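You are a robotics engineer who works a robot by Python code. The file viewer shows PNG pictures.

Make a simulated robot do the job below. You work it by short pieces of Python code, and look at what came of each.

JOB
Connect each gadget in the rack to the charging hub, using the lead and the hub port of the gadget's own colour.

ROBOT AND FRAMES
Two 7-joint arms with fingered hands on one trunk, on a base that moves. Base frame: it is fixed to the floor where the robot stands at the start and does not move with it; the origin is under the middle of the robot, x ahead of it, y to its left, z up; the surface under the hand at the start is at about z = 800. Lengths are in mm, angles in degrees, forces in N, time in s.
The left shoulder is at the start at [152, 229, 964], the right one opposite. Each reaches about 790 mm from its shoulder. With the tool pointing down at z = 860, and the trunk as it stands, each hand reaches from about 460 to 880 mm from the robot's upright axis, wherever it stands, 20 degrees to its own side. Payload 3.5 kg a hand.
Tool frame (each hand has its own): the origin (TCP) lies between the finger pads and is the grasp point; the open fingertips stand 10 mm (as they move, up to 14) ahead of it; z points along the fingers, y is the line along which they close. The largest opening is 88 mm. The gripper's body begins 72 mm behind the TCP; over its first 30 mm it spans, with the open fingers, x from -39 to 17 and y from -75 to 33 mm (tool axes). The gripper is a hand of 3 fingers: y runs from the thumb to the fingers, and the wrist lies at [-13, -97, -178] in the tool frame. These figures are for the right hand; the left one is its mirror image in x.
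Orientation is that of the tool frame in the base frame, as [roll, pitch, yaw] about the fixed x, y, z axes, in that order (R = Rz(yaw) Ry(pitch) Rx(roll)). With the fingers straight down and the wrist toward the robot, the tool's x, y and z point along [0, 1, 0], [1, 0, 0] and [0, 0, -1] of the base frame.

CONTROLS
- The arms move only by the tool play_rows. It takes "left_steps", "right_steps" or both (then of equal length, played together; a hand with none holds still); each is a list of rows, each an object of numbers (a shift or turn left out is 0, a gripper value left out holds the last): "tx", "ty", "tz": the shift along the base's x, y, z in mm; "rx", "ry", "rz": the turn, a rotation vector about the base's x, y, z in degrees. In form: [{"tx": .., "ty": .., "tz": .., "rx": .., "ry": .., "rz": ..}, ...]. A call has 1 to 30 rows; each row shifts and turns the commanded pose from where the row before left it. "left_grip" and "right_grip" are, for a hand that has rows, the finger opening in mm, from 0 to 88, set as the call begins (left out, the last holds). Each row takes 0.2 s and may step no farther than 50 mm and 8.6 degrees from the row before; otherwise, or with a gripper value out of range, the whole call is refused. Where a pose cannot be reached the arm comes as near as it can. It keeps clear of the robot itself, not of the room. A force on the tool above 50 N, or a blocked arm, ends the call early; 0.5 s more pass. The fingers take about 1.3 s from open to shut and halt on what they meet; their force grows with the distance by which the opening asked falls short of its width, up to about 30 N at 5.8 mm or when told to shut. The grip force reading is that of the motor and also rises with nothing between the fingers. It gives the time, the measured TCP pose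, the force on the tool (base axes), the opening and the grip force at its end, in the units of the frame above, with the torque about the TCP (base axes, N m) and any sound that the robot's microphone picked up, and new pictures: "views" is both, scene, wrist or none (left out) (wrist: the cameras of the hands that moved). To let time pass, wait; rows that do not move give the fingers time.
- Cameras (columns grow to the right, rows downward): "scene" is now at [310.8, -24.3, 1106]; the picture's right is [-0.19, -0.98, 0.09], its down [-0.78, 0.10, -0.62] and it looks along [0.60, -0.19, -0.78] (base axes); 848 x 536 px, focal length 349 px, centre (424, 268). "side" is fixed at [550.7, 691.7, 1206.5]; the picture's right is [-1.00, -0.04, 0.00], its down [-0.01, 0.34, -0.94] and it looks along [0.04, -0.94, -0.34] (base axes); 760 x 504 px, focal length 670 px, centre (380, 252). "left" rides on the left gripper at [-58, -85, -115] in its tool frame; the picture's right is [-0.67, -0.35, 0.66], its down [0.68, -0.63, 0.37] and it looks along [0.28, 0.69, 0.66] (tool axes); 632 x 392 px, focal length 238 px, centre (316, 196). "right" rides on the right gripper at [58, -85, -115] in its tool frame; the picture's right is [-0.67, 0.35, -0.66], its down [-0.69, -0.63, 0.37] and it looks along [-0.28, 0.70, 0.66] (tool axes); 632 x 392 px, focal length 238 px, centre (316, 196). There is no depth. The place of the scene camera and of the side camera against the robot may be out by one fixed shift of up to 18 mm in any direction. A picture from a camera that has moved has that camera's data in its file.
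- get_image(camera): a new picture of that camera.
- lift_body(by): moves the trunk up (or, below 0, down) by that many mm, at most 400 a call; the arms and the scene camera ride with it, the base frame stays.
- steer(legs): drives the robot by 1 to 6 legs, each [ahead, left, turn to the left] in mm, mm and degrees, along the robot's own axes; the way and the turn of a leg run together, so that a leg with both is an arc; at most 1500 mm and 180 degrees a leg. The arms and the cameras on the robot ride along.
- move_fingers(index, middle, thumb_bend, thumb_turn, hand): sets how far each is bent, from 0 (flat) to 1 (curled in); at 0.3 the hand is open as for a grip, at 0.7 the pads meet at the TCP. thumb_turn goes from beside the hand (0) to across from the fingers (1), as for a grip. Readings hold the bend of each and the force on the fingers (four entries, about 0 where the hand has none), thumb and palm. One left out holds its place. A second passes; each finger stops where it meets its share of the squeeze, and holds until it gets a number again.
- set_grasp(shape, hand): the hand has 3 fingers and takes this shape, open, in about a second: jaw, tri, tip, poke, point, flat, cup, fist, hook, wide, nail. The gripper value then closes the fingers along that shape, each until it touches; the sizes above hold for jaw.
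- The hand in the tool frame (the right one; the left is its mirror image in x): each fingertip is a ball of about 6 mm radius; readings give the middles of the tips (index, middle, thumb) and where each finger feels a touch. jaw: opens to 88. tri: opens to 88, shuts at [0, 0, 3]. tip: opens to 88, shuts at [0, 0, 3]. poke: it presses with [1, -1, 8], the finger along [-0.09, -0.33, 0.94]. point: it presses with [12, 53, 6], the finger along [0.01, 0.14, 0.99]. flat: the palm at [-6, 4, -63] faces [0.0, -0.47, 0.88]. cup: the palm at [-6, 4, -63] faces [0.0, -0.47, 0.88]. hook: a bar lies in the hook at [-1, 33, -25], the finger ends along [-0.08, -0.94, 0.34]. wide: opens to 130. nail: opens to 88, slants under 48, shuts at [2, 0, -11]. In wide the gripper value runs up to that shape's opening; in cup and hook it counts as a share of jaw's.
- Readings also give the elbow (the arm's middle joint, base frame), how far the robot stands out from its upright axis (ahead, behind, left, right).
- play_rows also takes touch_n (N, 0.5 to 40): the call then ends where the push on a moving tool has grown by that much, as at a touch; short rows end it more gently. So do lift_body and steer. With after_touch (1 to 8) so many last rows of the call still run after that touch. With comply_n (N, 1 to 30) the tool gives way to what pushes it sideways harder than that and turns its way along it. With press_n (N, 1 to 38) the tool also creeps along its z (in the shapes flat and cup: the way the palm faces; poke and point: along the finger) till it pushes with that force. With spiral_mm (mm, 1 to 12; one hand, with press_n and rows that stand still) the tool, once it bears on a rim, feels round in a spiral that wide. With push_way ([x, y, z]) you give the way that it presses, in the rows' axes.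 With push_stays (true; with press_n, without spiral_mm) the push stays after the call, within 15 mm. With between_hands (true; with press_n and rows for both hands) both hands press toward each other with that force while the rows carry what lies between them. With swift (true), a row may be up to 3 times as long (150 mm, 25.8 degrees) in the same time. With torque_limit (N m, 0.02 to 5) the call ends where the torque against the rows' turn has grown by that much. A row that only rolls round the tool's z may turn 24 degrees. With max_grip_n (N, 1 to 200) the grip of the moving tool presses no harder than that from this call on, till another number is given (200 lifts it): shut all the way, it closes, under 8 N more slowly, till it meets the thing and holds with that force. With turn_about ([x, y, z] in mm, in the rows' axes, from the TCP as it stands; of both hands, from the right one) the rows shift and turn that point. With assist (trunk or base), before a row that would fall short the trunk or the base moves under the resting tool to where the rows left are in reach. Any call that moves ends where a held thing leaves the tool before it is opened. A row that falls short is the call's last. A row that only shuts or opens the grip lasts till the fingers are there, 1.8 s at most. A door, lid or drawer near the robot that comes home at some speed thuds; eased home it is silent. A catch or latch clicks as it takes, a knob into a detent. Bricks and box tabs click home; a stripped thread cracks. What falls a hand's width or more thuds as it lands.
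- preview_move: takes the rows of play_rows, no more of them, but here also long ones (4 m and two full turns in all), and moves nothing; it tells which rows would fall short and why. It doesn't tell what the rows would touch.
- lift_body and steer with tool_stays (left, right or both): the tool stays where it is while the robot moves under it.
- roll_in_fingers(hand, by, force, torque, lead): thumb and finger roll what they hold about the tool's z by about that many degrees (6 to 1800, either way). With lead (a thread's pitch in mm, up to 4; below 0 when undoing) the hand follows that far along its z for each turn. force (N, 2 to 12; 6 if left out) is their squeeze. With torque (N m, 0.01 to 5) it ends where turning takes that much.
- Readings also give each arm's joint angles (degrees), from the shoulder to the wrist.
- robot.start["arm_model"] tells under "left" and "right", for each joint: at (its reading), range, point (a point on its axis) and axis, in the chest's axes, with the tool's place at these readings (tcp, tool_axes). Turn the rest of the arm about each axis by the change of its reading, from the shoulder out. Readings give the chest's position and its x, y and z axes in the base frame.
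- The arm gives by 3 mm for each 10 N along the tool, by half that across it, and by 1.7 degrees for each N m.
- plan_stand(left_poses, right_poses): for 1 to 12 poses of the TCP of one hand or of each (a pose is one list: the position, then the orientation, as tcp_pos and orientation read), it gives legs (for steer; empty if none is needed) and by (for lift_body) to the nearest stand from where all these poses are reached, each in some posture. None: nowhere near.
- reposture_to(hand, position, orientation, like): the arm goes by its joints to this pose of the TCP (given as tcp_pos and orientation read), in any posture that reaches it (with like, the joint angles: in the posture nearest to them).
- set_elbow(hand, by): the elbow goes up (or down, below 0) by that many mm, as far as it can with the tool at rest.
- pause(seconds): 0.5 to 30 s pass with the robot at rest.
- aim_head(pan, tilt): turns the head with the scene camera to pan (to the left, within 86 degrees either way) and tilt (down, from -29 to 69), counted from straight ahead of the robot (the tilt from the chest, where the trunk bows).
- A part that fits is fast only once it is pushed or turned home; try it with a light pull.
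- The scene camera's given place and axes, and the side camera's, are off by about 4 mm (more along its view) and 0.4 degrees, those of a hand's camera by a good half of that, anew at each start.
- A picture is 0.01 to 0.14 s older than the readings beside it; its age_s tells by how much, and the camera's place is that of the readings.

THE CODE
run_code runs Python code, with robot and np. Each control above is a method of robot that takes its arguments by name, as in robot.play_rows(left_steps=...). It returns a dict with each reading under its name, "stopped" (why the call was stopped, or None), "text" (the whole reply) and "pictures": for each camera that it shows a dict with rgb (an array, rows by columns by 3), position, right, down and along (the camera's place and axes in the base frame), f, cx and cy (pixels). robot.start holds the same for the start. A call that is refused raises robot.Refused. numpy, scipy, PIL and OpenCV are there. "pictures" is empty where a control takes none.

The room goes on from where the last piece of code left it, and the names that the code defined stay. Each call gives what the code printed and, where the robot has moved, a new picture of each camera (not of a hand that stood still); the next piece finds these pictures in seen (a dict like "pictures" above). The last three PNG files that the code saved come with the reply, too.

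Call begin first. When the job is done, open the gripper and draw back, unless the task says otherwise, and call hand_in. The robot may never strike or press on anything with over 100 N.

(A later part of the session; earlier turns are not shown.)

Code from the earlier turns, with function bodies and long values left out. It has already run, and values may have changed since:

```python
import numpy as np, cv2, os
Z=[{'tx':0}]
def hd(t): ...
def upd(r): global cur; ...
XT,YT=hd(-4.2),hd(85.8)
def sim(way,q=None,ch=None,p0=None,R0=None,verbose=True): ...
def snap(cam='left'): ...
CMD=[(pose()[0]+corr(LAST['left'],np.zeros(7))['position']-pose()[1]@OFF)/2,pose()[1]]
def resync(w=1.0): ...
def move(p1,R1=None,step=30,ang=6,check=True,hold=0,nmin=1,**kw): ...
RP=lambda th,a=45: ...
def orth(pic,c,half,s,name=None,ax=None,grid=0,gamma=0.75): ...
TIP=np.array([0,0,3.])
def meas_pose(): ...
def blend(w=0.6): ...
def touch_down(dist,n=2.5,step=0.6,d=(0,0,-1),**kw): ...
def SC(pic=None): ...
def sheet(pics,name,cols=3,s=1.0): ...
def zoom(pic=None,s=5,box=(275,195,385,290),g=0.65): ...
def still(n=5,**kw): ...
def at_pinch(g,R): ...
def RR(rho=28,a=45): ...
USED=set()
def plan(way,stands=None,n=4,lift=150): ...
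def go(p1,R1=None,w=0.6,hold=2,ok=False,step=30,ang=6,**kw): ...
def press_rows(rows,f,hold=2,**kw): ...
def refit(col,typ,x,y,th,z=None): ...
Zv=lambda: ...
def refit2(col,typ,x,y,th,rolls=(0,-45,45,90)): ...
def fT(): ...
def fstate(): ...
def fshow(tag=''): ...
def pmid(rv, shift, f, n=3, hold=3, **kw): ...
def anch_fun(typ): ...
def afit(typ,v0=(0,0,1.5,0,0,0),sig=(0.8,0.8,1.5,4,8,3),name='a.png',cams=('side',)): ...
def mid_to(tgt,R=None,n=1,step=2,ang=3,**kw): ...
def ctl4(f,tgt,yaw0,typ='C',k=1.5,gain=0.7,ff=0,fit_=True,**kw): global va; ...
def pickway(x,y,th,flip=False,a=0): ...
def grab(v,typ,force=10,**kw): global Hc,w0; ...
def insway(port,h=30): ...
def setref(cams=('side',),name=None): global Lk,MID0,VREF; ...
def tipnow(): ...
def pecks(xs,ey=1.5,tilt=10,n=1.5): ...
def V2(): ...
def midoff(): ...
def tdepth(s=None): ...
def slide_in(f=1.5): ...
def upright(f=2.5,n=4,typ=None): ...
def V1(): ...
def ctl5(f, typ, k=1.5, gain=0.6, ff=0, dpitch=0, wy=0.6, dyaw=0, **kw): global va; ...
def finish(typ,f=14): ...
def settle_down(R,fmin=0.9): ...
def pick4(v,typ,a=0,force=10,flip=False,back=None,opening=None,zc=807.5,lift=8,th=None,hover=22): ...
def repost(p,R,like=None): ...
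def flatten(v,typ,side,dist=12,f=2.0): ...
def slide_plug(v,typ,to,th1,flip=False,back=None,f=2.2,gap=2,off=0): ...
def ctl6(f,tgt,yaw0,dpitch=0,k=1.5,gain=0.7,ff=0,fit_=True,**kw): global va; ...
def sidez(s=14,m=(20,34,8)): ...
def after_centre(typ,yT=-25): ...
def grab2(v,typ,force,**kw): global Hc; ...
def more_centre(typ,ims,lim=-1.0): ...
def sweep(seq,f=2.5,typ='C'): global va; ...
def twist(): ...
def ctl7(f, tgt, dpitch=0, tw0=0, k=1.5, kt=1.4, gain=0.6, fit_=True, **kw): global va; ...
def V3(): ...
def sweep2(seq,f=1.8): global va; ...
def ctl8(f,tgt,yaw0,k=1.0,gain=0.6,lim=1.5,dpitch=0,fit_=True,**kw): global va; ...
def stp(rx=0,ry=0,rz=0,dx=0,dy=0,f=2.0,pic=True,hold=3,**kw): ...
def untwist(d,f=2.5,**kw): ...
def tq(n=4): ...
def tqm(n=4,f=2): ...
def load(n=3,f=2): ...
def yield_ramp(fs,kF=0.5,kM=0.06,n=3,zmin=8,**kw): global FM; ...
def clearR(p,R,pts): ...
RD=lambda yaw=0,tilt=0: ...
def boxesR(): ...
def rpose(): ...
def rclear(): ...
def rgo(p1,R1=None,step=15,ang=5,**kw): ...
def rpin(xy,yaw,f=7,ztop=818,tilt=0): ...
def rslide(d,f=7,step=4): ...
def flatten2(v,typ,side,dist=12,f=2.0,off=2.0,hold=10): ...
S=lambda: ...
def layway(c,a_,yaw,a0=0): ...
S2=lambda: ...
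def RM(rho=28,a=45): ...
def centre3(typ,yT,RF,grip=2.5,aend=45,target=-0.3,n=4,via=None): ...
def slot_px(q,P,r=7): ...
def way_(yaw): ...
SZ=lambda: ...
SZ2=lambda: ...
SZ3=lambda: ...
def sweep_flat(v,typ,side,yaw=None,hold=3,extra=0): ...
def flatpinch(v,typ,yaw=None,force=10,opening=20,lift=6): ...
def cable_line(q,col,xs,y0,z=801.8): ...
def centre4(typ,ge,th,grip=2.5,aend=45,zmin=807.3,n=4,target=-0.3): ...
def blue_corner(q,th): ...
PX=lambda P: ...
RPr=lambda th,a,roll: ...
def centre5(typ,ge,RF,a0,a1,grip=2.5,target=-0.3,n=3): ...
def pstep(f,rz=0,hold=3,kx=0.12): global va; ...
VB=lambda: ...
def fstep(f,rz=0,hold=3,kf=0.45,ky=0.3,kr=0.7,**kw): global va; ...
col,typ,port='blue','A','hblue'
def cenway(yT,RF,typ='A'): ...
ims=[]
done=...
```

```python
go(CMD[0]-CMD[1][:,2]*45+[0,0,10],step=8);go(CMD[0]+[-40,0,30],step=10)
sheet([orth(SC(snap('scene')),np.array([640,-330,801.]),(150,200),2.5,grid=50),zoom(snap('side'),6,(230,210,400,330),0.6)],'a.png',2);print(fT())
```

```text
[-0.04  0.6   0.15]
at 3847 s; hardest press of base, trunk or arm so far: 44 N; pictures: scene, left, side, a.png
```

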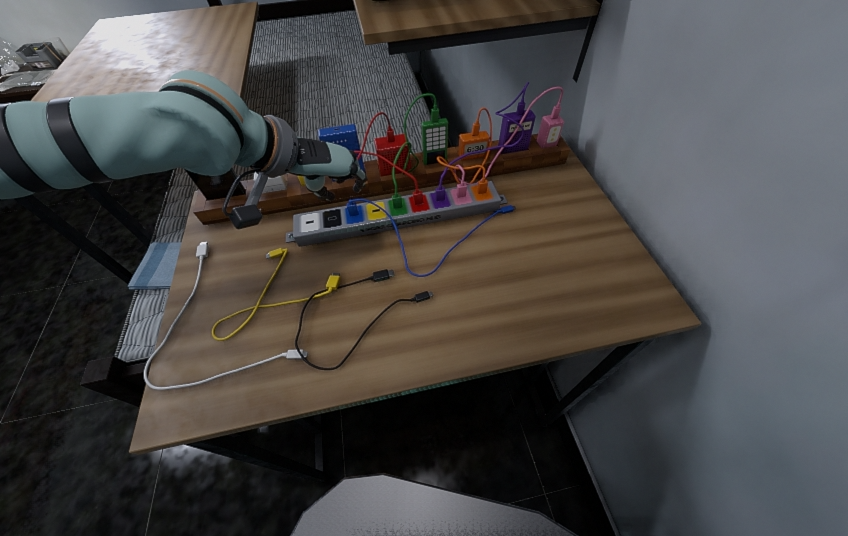

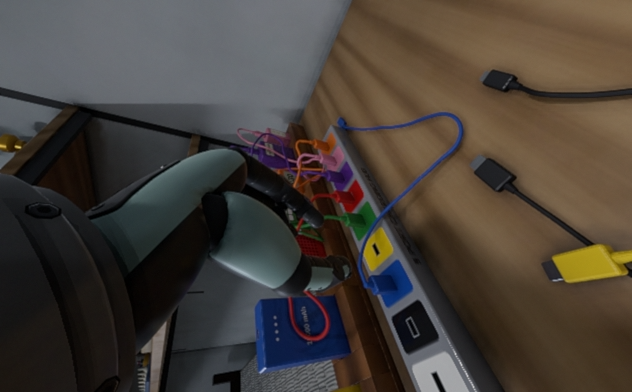

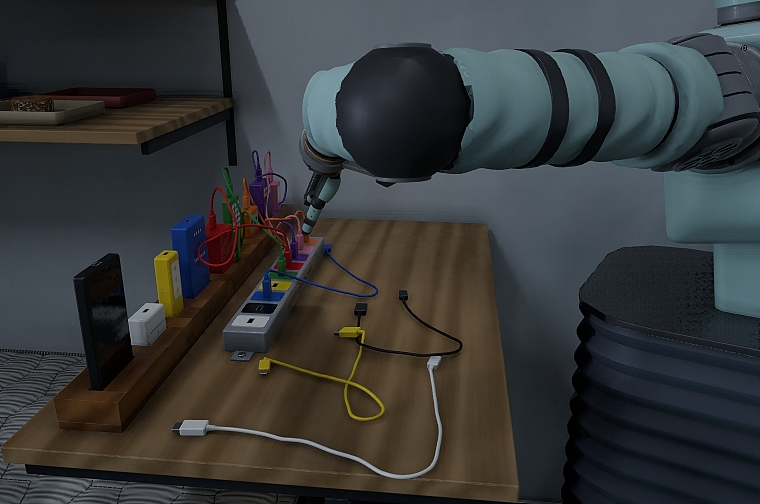

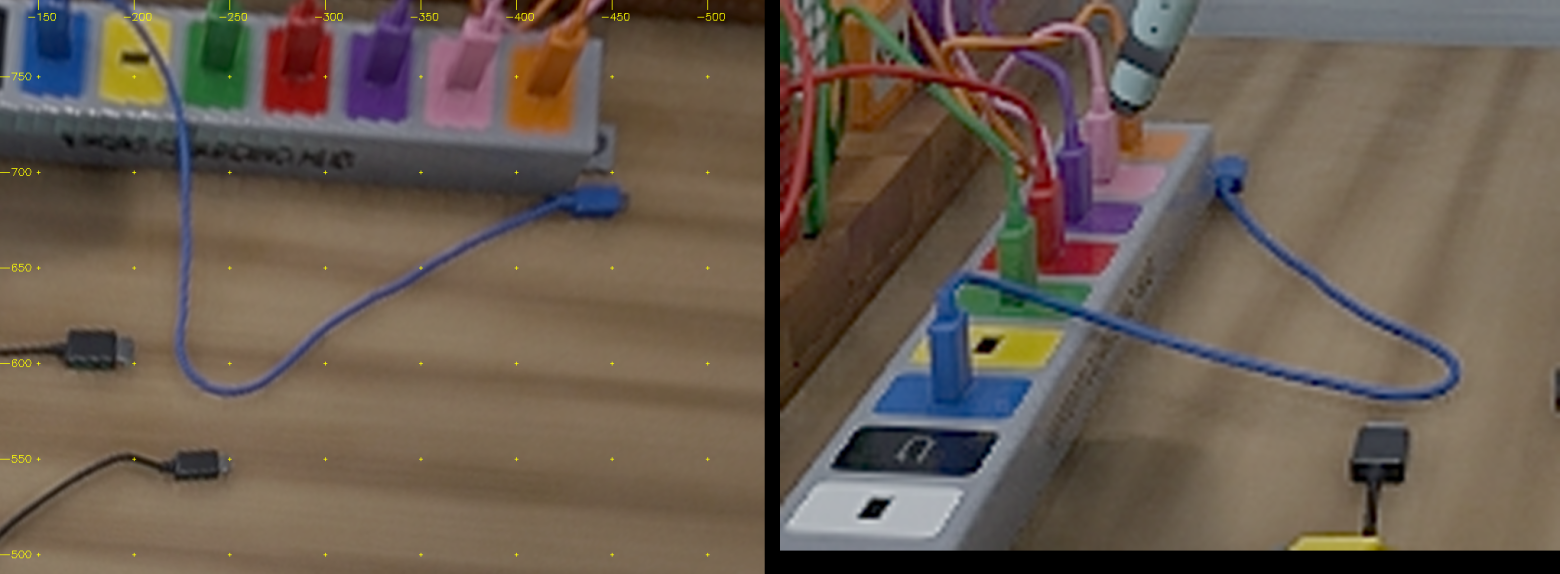

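```python
col,typ,port='blue','C','gblue'
Rs=RP(178,-18)
w=[at_pinch([640,-300,930],Rs),at_pinch([690,-425,880],Rs)]
sim(w+[at_pinch([683,-441,812],Rs),at_pinch([635,-430,812],Rs)])
for nm,w_ in (('pick',pickway(635,-440,270)),('cen-300',cenway(-300,RR)),('cen-230',cenway(-230,RR)),('ins',insway('gblue'))):
    print(nm);plan(w_,['here',(120,-70,-15),(105,-125,-35),(120,-100,-20)],n=7)
```

```text
[ 639.07 -299.97  932.85] q [ 81.  54. -65. 105.  83. -64.  20.] err 0.0 elb [ 595.   86. 1104.] (112.9, 'hub', 'h12')
   [ 689.07 -424.97  882.85] q [ 85.  27. -66.  62.  85. -56.  -1.] err 0.1 elb [ 569.  -51. 1071.] (54.7, 'hub', 'h12')
   [ 682.07 -440.97  814.85] q [ 81.  20. -68.  52.  80. -48.  -6.] err 0.1 elb [ 547.  -76. 1037.] (-3.0, 'hub', 'h11')
   [ 634.07 -429.97  814.85] q [ 79.  25. -72.  69.  71. -52.  12.] err 0.1 elb [ 559.  -50. 1035.] (-3.0, 'hub', 'h11')
pick
   (36, (105, -125, -35), array([  70.,   16.,  -45.,   74.,   61., -128.,  129.]), array([  68.,   15.,  -50.,   70.,   55., -118.,  126.]))
   (31, 'here', array([  91.,   11.,  -75.,   57.,   77., -104.,  129.]), array([ 87.,   8., -78.,  52.,  72., -97., 126.]))
cen-300
   (20, (105, -125, -35), array([  71.,   36.,  -75.,   95.,  144.,  122., -117.]), array([ 45.,  48., -58., 102., 137.,  62., -66.]))
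   (18, 'here', array([  75.,   23.,  -75.,   83.,  146.,  116., -118.]), array([ 50.,  36., -59.,  94., 139.,  58., -70.]))
   (17, (120, -70, -15), array([ 83.,  -4., -75.,  51.,  32., -95., 125.]), array([ 73.,  17., -81.,  71.,  -7., -53., 155.]))
   (15, (120, -100, -20), array([  78.,   10.,  -75.,   71.,  149.,  107., -116.]), array([ 55.,  24., -61.,  84., 141.,  52., -72.]))
cen-230
   (20, 'here', array([  70.,   36.,  -75.,   99.,  143.,  120., -119.]), array([ 44.,  47., -57., 104., 139.,  55., -67.]))
   (20, (105, -125, -35), array([  67.,   48.,  -75.,  109.,  142.,  124., -116.]), array([ 38.,  60., -57., 110., 135.,  59., -59.]))
   (18, (120, -100, -20), array([  73.,   23.,  -75.,   89.,  145.,  113., -119.]), array([ 48.,  35., -58.,  96., 143.,  50., -72.]))
   (17, (120, -70, -15), array([  77.,   11.,  -75.,   75.,   35., -105.,  129.]), array([ 68.,  30., -80.,  86.,  -9., -55., 155.]))
ins
   (63, (120, -100, -20), array([ 70.,  51., -45.,  82.,  78., -54., -32.]), array([ 73.,  48., -45.,  71.,  95., -58., -29.]))
   (59, 'here', array([ 63.,  67., -45.,  91.,  79., -49., -28.]), array([ 66.,  65., -46.,  80.,  99., -53., -27.]))
   (53, (105, -125, -35), array([ 55.,  82., -45.,  97.,  82., -39., -29.]), array([ 59.,  80., -47.,  87., 105., -45., -31.]))
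   (52, (120, -70, -15), array([ 75.,  37., -45.,  71.,  76., -55., -37.]), array([ 79.,  34., -44.,  58.,  92., -60., -33.]))
at 3847 s; hardest press of base, trunk or arm so far: 44 N; pictures: none, as the robot has not moved
```

```python
go(*w[0],hold=0,w=0);go(*at_pinch([690,-440,872],Rs),w=0.8,left_grip=2,max_grip_n=200)
v,ims=refit(col,typ,684,-450,268);sheet(ims,'a.png',3)
```

```text
detect 0.9 [ 681.6 -451.8] 273
fit6 [ 680.9  -450.78  805.93  270.82    0.18    9.86] sd [0.23 0.3  0.47 0.4  0.73 1.54] shifts [-0.07  0.13 -0.3  -0.7   0.64 -0.95]
at 3851 s; hardest press of base, trunk or arm so far: 44 N; pictures: scene, left, side, a.png
```

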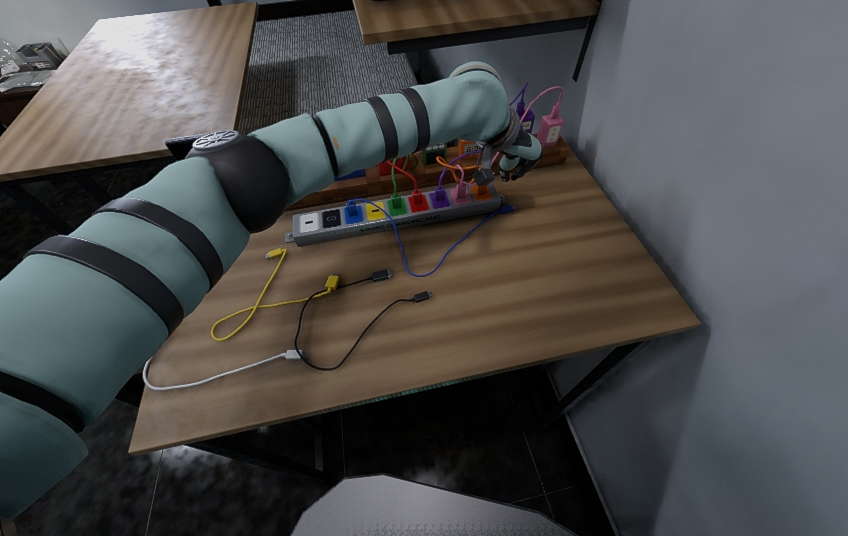

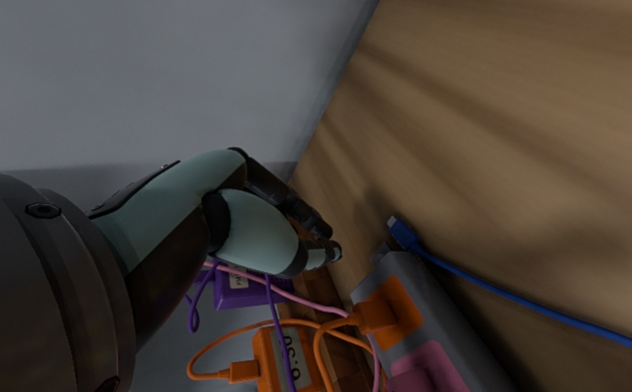

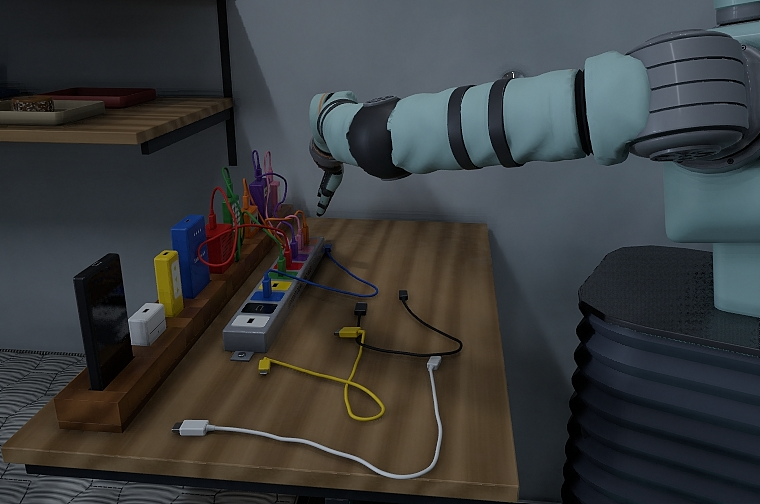

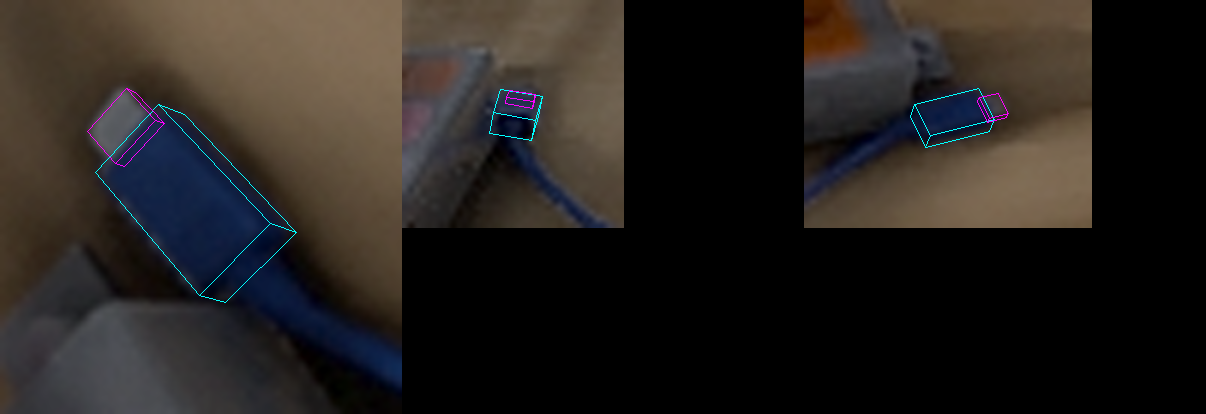

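```python
g=np.array([680.5,-441.5,0]);zt=812.5
go(*at_pinch(g+[-6,0,zt+24],Rs),step=12);go(*at_pinch(g+[0,0,zt+8],Rs),step=5,w=0.4)
r=touch_down(11,n=2.5,step=0.6);r=press_rows(Z*3,2.2,hold=2);zz=(meas_pose()[0]+Rs@TIP);print('touch',zz.round(1),cur['left_finger forces']);ims=[Zv()]
if 808<zz[2]<817:
    r=press_rows([dict(tx=-4.5,ty=0.3)]*10,2.2,hold=1);print(r['stopped']);ims.append(Zv());still(2);resync()
    for k in range(2): go(CMD[0]+[0,0,5],step=1.5,ok=True,w=0,hold=0)
    go(CMD[0]+[0,0,45],step=12,ok=True,left_grip=20)
sheet(ims,'a.png',3)
```

```text
touch [ 680.2 -442.1  816.5] [2.6, 0.0, 0.0, 0.0, 1.3, 0.0]
None
at 3864 s; hardest press of base, trunk or arm so far: 44 N; pictures: scene, left, side, a.png
```

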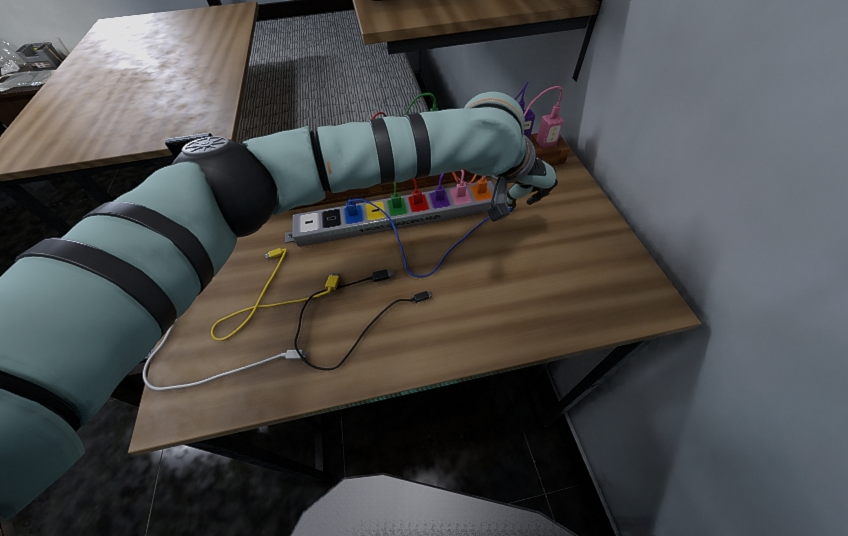

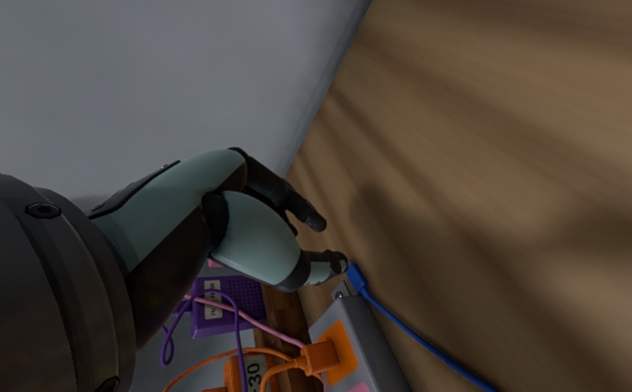

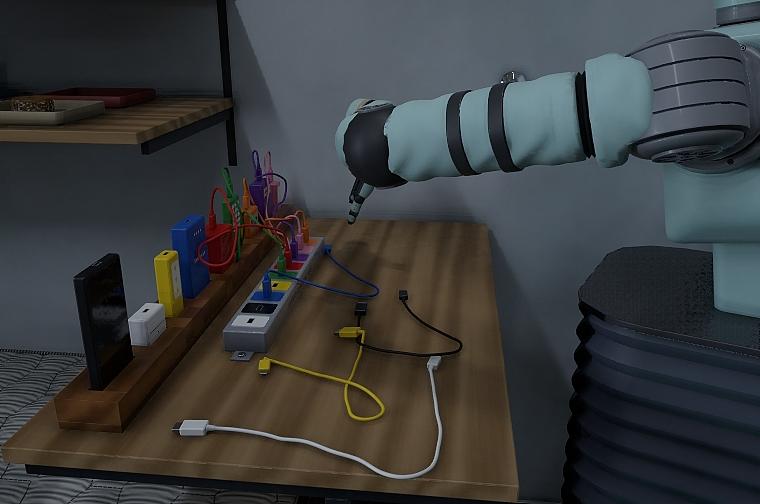

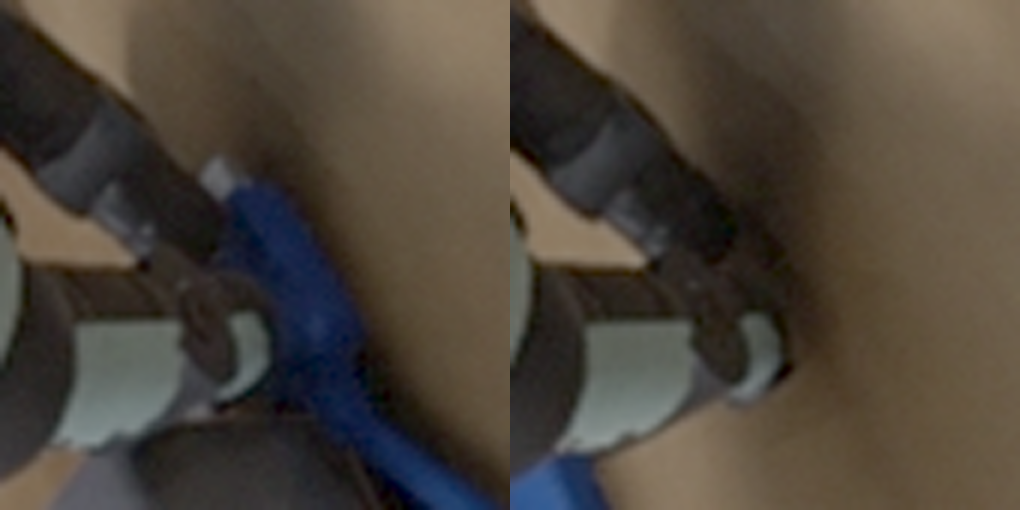

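```python
w=[at_pinch([650,-430,885],RP(225,0)),at_pinch([672,-410,862],RP(268,0)),at_pinch([682,-445,808],RP(268,0)),at_pinch([635,-440,812],RP(268,0))]
sim(w)
go(*w[0],hold=0,w=0);go(*w[1],w=0.8)
v,ims=refit2(col,typ,681,-451,271,rolls=(0,-40,40));sheet(ims,'a.png',3);print(cur['left_joint angles'],cur['left_elbow'])
```

```text
[ 650. -430.  888.] q [ 86.  25. -67.  71.  71. -77.  73.] err 0.0 elb [ 563.  -67. 1070.] (60.0, 'hub', 'h12')
   [ 672. -410.  865.] q [  88.   15.  -69.   58.   72. -102.  120.] err 0.0 elb [ 536. -110. 1066.] (33.0, 'hub', 'h12')
   [ 682. -445.  811.] q [ 90.  -2. -72.  24.  65. -81. 104.] err 0.1 elb [ 471. -173. 1053.] (-2.1, 'hub', 'h12')
   [ 635. -440.  815.] q [ 86.   5. -72.  48.  67. -97. 121.] err 0.1 elb [ 500. -144. 1042.] (-2.1, 'hub', 'h12')
detect 0.83 [ 680.1 -454.3] 271
  roll0 0 iou 0.670 [ 681.1 -454.   803.2  269.9    0.2    6.4]
  roll0 -40 iou 0.687 [ 681.6 -454.   803.5  271.1   -0.8    3.1]
  roll0 40 iou 0.686 [ 681.3 -454.   804.3  270.9    0.9   44.3]
[87.4, 16.3, -68.3, 60.9, 72.1, -104.2, 121.7] [539.4, -104.4, 1062.6]
at 3869 s; hardest press of base, trunk or arm so far: 44 N; pictures: scene, left, side, a.png
```

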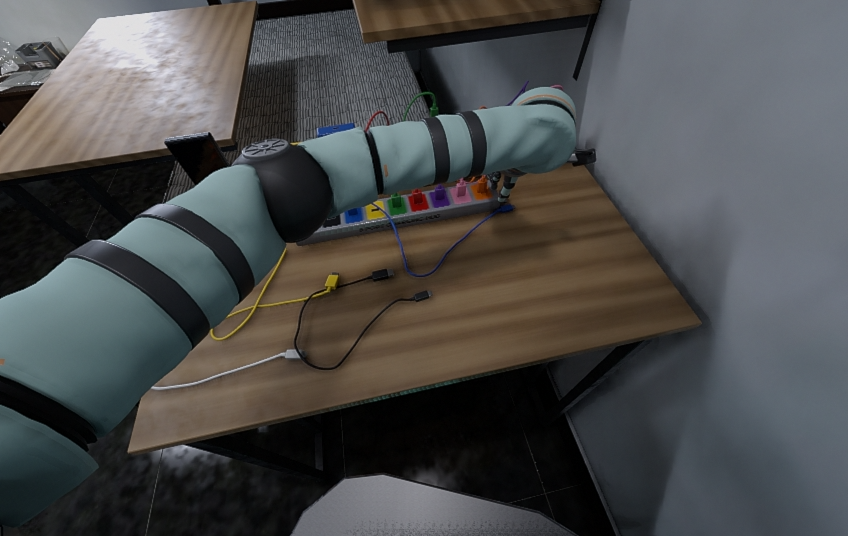

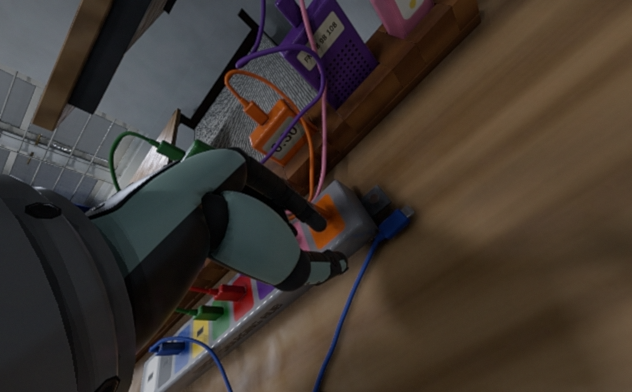

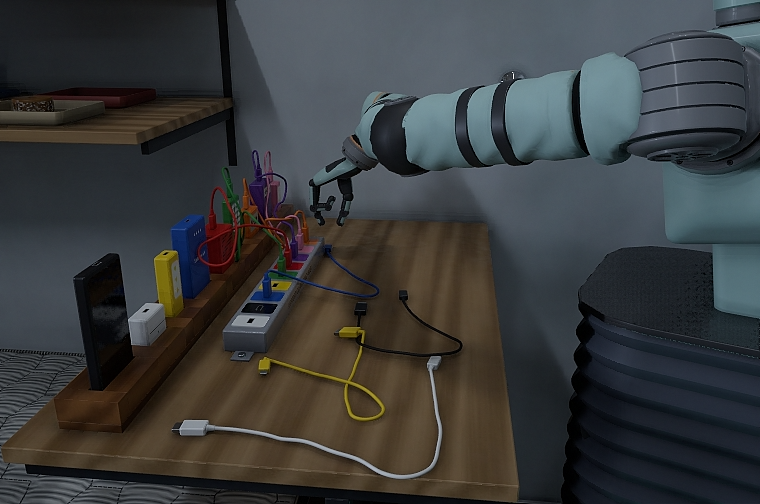

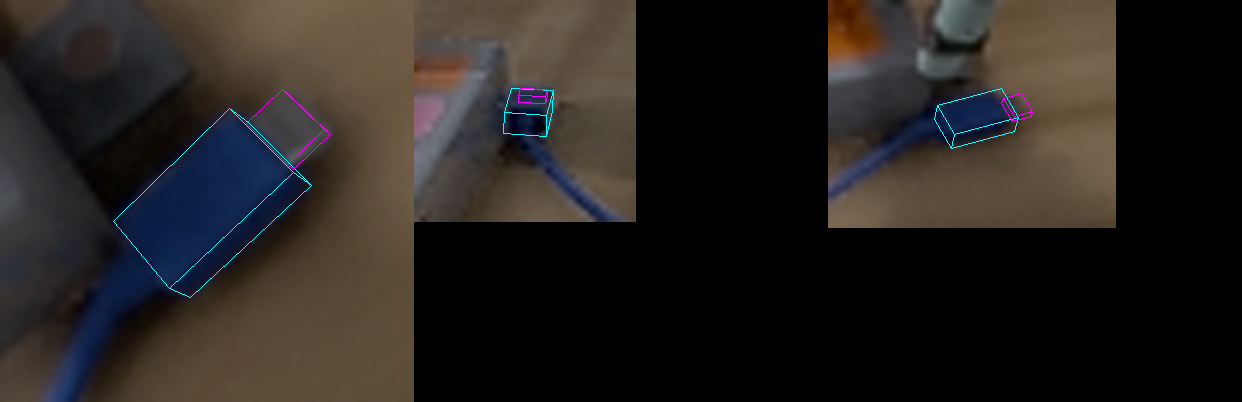

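```python
Rq=RP(269,0);g=np.array([681.0,-443.5,0])
go(*at_pinch(g+[0,0,840],Rq),step=8,left_grip=20);go(*at_pinch(g+[0,0,816],Rq),step=5,w=0.5);ims=[Zv()]
r=touch_down(10,n=2,step=0.6);print(r['stopped'] and 'touch',(meas_pose()[0]+Rq@TIP).round(1),cur['left_finger forces'],cur['left_touch']);ims.append(Zv())
z=(meas_pose()[0]+Rq@TIP)[2]
if z<811.5:
    move(CMD[0]+[0,0,0.8],step=1,views='none');move(CMD[0]+[-7,0,0],step=1.5,hold=1,views='wrist');ims.append(Zv())
    r=touch_down(4,n=2,step=0.5);print((meas_pose()[0]+Rq@TIP).round(1));move(CMD[0]+[0,0,1.0],step=1,views='none')
    move(CMD[0]+[-33,0,0],step=3,hold=2,views='wrist');ims.append(Zv());print(fT())
    move(CMD[0]+[3,0,0],step=1.5,hold=1,views='wrist');go(CMD[0]+[0,8,18],step=5);go(CMD[0]+[0,25,28],step=10)
sheet(ims,'a.png',4)
```

```text
touch [ 680.  -444.9  808.1] [1.1, 0.1, 0.0, 0.0, 0.1, 0.0] [[-2.0, 18.2, 8.2], None, None]
[ 674.1 -444.7  807.4]
[0.24 0.16 0.31]
at 3887 s; hardest press of base, trunk or arm so far: 44 N; pictures: scene, left, side, a.png
```

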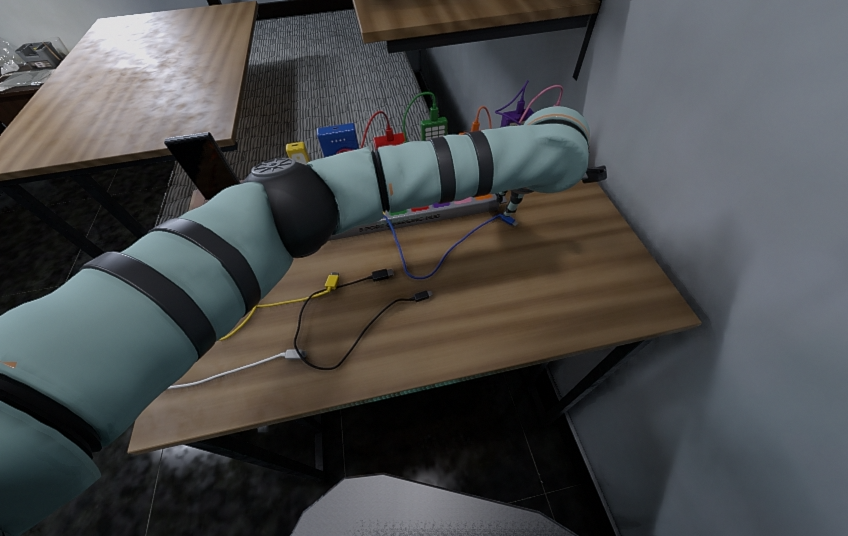

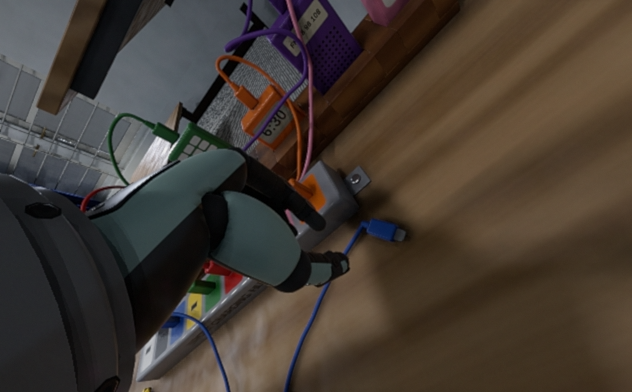

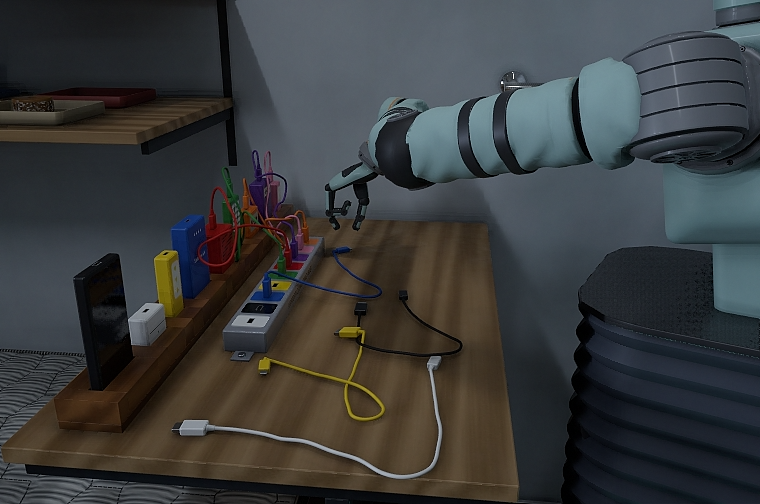

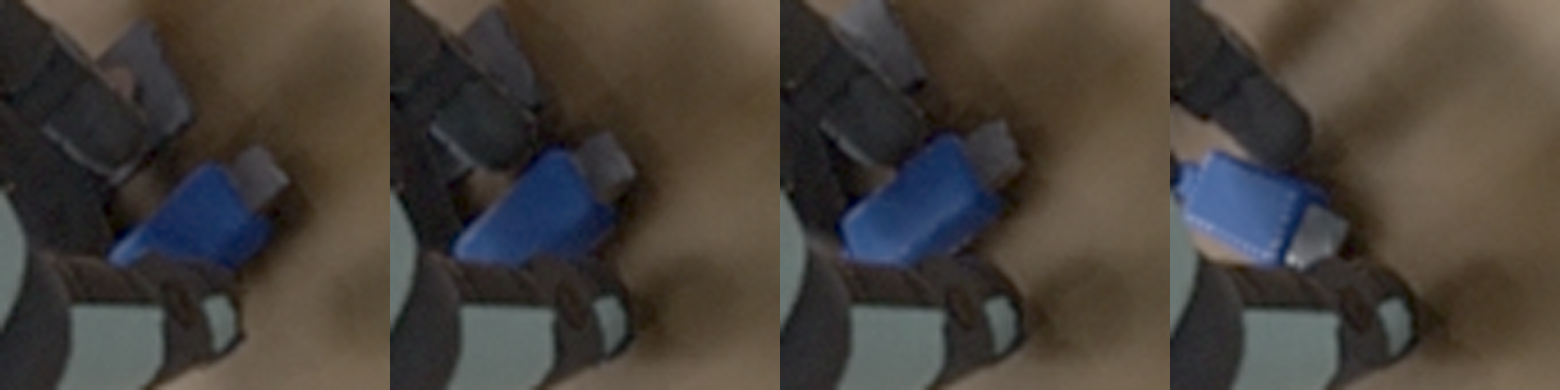

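```python
v,ims=refit(col,typ,640,-445,207)
go(*at_pinch([665,-437,865],RP(v[3],0)),w=0.8)
v,ims=refit2(col,typ,v[0],v[1],v[3],rolls=(0,-40,40));sheet(ims,'a.png',3)
g=np.array([v[0],v[1],807.5])-hd(v[3])*12.4
sim([at_pinch(g,RP(v[3],0)),at_pinch(g+[5,20,25],RP(225,0)),at_pinch([660,-380,855],RR(14,0)[0])]+cenway(-290,RR))
```

```text
detect 0.9 [ 643.4 -440.9] 212
fit6 [ 644.99 -439.95  802.56  212.48    1.51   -2.82] sd [0.26 0.11 0.47 0.31 0.57 1.02] shifts [-0.12 -0.27  0.77  0.04  1.07 -0.58]
detect 0.93 [ 643.7 -439. ] 212.48372112997114
  roll0 0 iou 0.771 [ 644.  -438.9  804.2  210.3    0.2    3.4]
  roll0 -40 iou 0.749 [ 644.  -439.2  804.8  213.6    3.3  -27.4]
  roll0 40 iou 0.724 [ 643.7 -439.2  805.7  211.3   -0.2   27.6]
   [ 654.71 -432.66  810.5 ] q [ 78.  21. -64.  61.  69. -60.  45.] err 0.0 elb [ 549.  -66. 1022.] (11.6, 'hub', 'h9')
   [ 659.71 -412.66  835.5 ] q [ 79.  25. -65.  70.  64. -73.  70.] err 0.0 elb [ 559.  -51. 1032.] (4.3, 'hub', 'h12')
   [ 659.28 -379.95  857.91] q [  76.   19.  -64.   78.   54. -116.  130.] err 0.0 elb [ 541.  -71. 1010.] (4.3, 'hub', 'h12')
   [ 682.25 -340.88  847.08] q [  72.   25.  -71.   86.   41. -117.  137.] err 0.0 elb [551. -33. 995.] (4.3, 'hub', 'h12')
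   [ 686.93 -341.23  838.25] q [  72.   25.  -72.   84.   40. -115.  137.] err 0.2 elb [550. -34. 995.] (4.3, 'hub', 'h12')
   [ 688.43 -339.21  835.7 ] q [ 64.  44. -79.  96.  -5. -66. 161.] err 0.2 elb [568.  74. 995.] (4.3, 'hub', 'h12')
at 3889 s; hardest press of base, trunk or arm so far: 44 N; pictures: scene, left, side, a.png
```

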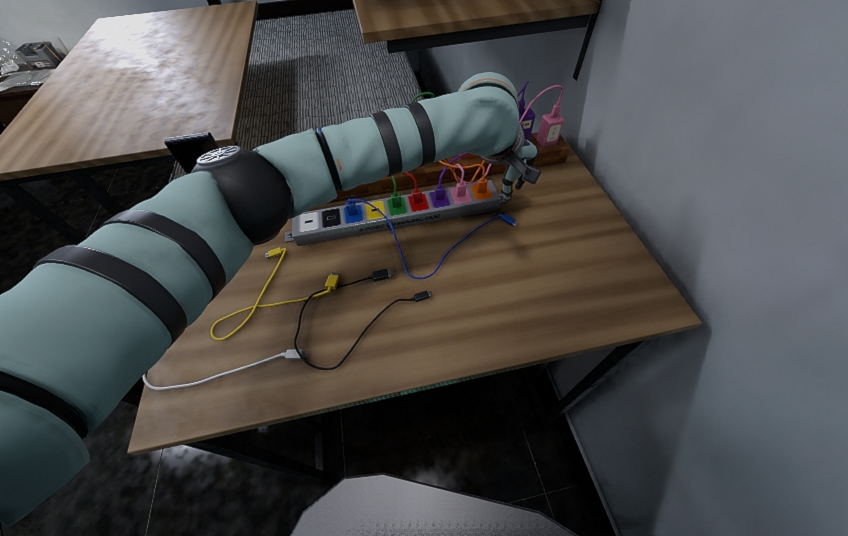

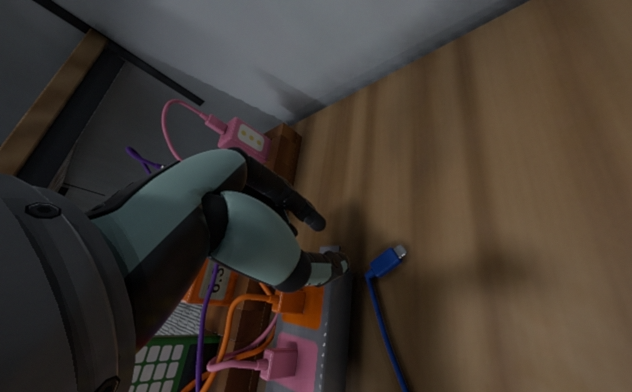

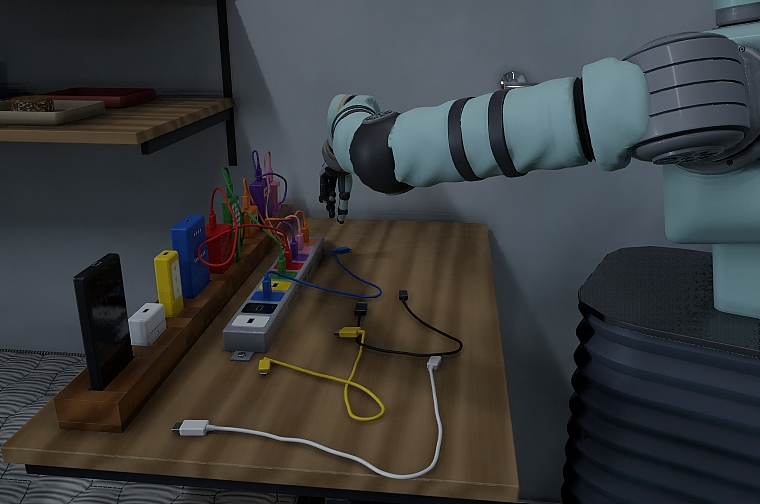

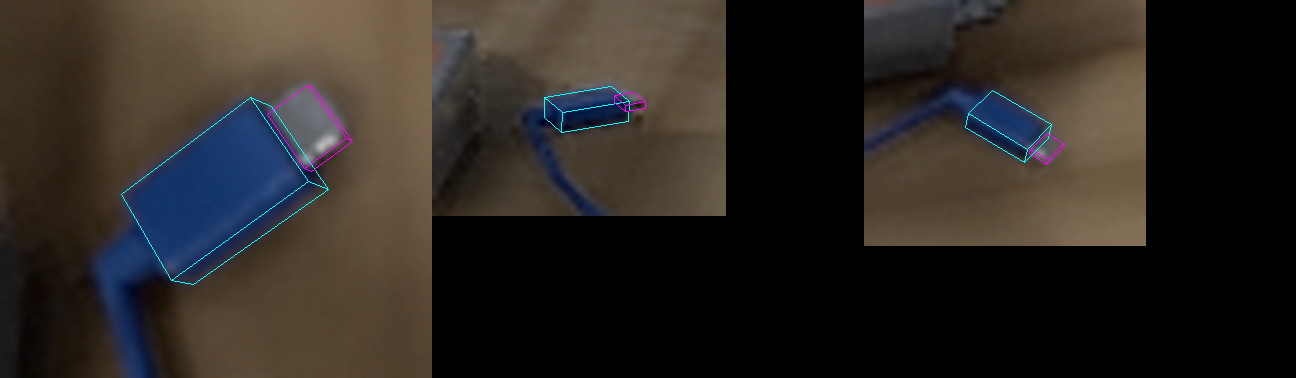

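```python
via=at_pinch([655,-410,850],RPr(245,0,0))
q_,e_,w_=sim([at_pinch(g,RP(v[3],0)),at_pinch(g+[-5,0,25],RP(220,0)),via]+cenway(-335,RR))
assert e_<1.5
ims=grab2(v,'C',7,opening=19);sheet(ims,'a.png',3)
```

```text
[ 654.71 -432.66  810.5 ] q [ 78.  21. -64.  61.  69. -60.  45.] err 0.0 elb [ 549.  -66. 1022.] (11.6, 'hub', 'h9')
   [ 649.71 -432.66  835.5 ] q [ 80.  22. -65.  66.  65. -70.  63.] err 0.0 elb [ 552.  -67. 1033.] (11.6, 'hub', 'h9')
   [ 655. -410.  853.] q [ 81.  21. -64.  71.  64. -91.  98.] err 0.0 elb [ 552.  -71. 1039.] (11.6, 'hub', 'h9')
   [ 678.95 -385.76  847.08] q [  76.   17.  -72.   74.   40. -113.  135.] err 0.0 elb [ 534.  -78. 1003.] (11.6, 'hub', 'h9')
   [ 683.63 -386.1   838.25] q [  76.   16.  -73.   72.   39. -110.  135.] err 0.2 elb [ 533.  -79. 1002.] (11.6, 'hub', 'h9')
   [ 685.14 -384.09  835.7 ] q [ 67.  36. -80.  89.  -3. -66. 161.] err 0.2 elb [565.  30. 993.] (7.4, 'hub', 'h10')
down: pinch z 807.3 [-0.01, 0.5, 1.89] [0.1, 0.1, 0.0, 0.0, 2.1, 0.1]
shut t 3900.0 ff 6.0 7.6 gf 7.1 w 11.4 tips [-1.0, 10.1, 3.6] [0.1, -11.4, 1.3] bend [0.67, 1.0, 0.66, 1.0]
lifted t 3901.1 ff 6.2 6.2 gf 7.6 w 11.3 tips [-1.0, 10.1, 3.6] [0.1, -11.4, 1.3] bend [0.67, 1.0, 0.66, 1.0]
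hand [ 1.1 -0.3 -1.9  0.5  2.5  1.3] [[-1.0, 10.1, 3.6], [7.3, -1.8, -49.7], [0.1, -11.4, 1.3]]
wait t 3902.6 ff 6.2 gf 7.2 w 11.3 hand [ 0.7 -0.2 -1.8 -1.8  0.6  1.6] tips [-1.0, 10.1, 3.6] [0.1, -11.4, 1.3]
wait t 3903.5 ff 6.1 gf 7.4 w 11.3 hand [ 0.6 -0.2 -1.7 -3.6  0.7  2. ] tips [-1.0, 10.1, 3.6] [0.1, -11.4, 1.3]
at 3904 s; hardest press of base, trunk or arm so far: 44 N; pictures: scene, left, side, a.png
```

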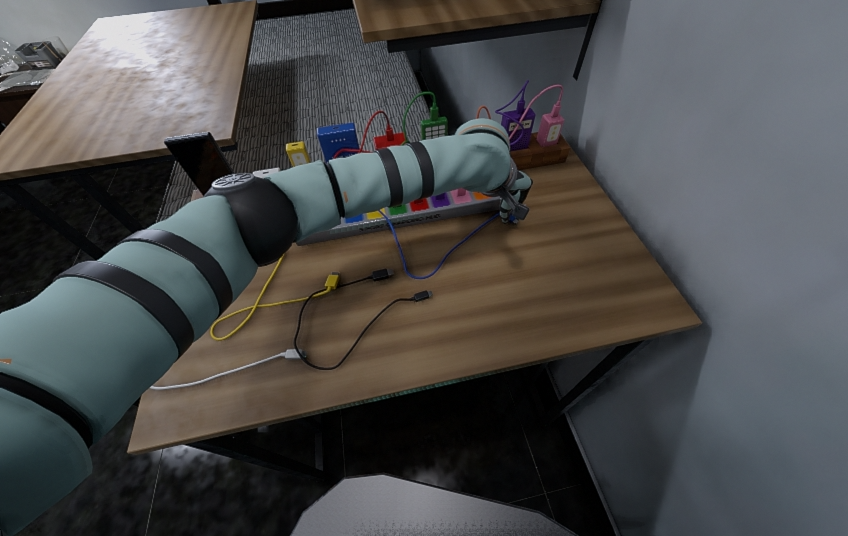

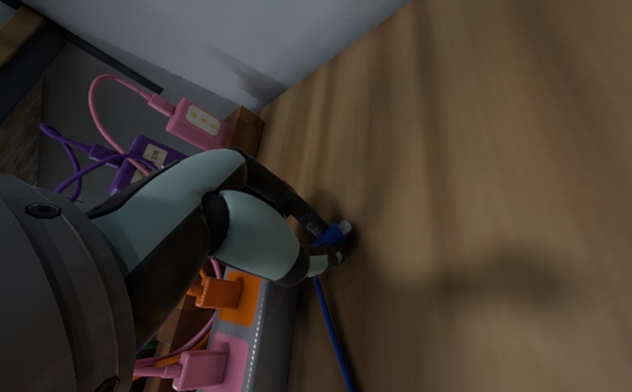

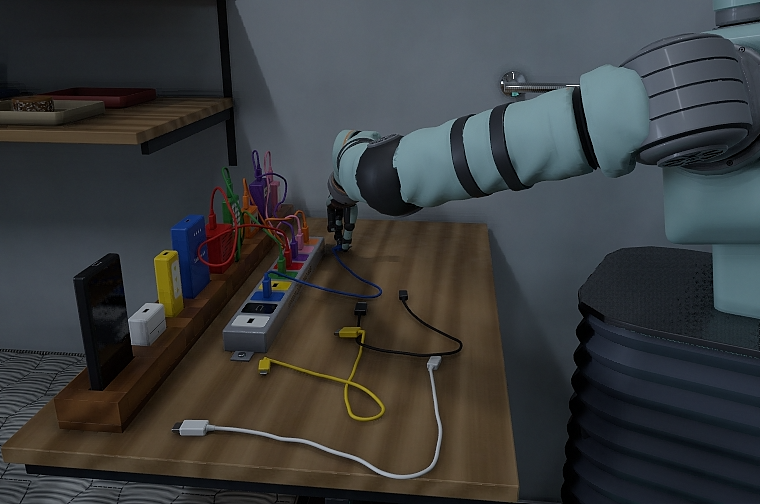

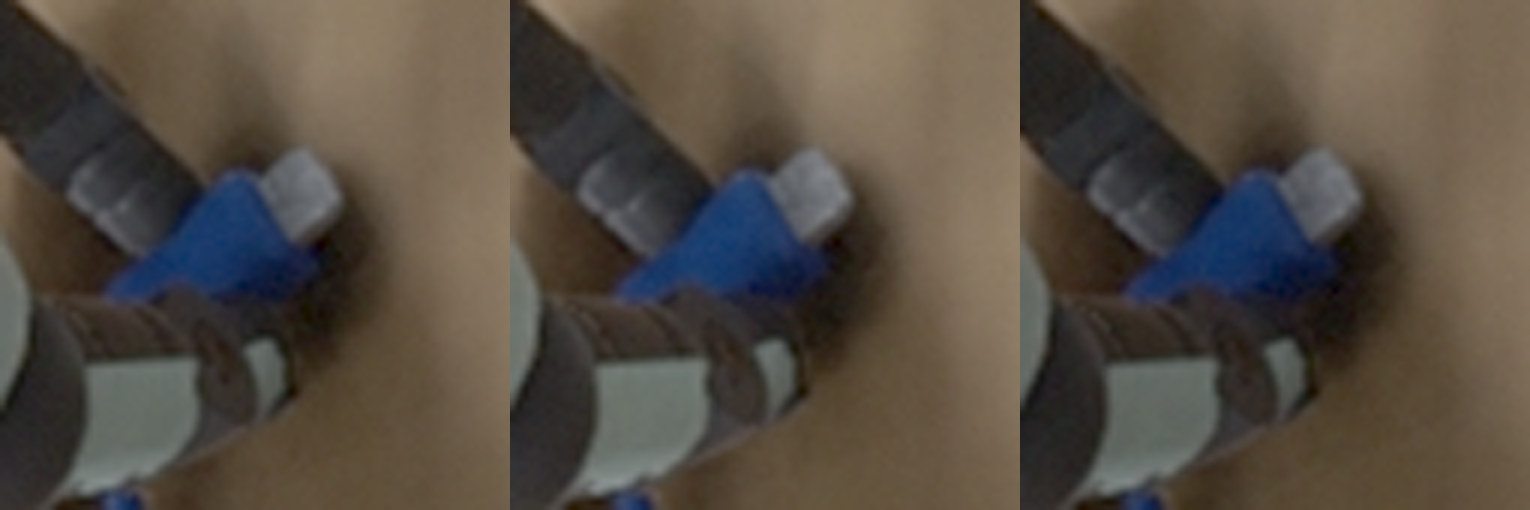

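```python
move(CMD[0]+[-4,0,20],RP(220,0),step=8,ang=5,views='none')
ims=centre3(typ,-335,RR,aend=42,target=-0.6,via=via);sheet(ims,'a.png',3);print(cur['left_joint angles'],cur['left_elbow'])
```

```text
over t 3907.8 ff 6.1 gf 7.0 w 11.3 hand [-0.2 -0.2 -2.7 -6.9  2.9  5.1] tips [-1.0, 10.1, 3.6] [0.1, -11.4, 1.3]
contact at 1.0 True
loose t 3911.6 ff 2.7 gf 2.5 w 11.0 hand [ 0.3 -0.2 -2.5 -8.1  1.8  6.2] tips [0.2, 11.5, 2.8] [-0.8, -11.3, 1.7]
a 10 F 1.9 t 3912.9 ff 2.1 gf 2.5 w 10.2 hand [ 0.7 -0.1 -2.  -9.  -2.6  0.7] tips [-0.3, 10.9, 3.3] [-0.1, -12.0, 3.3]
a 21 F 0.9 t 3914.3 ff 2.3 gf 2.8 w 10.3 hand [ 0.4 -0.  -2.1 -5.2 -7.6 -1.7] tips [-0.3, 10.9, 3.3] [-0.1, -12.0, 3.3]
a 31 F 0.2 t 3915.5 ff 2.4 gf 2.8 w 10.3 hand [ 0.2 -0.1 -1.3 -6.3 -4.9 -2.3] tips [-0.3, 10.9, 3.3] [-0.1, -12.0, 3.3]
a 42 F 1.8 t 3916.8 ff 2.4 gf 3.1 w 10.4 hand [ 0.3 -0.  -0.  -5.6 -5.4 -1.7] tips [-0.3, 10.9, 3.3] [-1.1, -11.9, 3.3]
[63.3, 35.1, -72.8, 90.2, -0.4, -67.3, 151.1] [558.2, 36.0, 977.6]
at 3917 s; hardest press of base, trunk or arm so far: 44 N; pictures: scene, left, side, a.png
```

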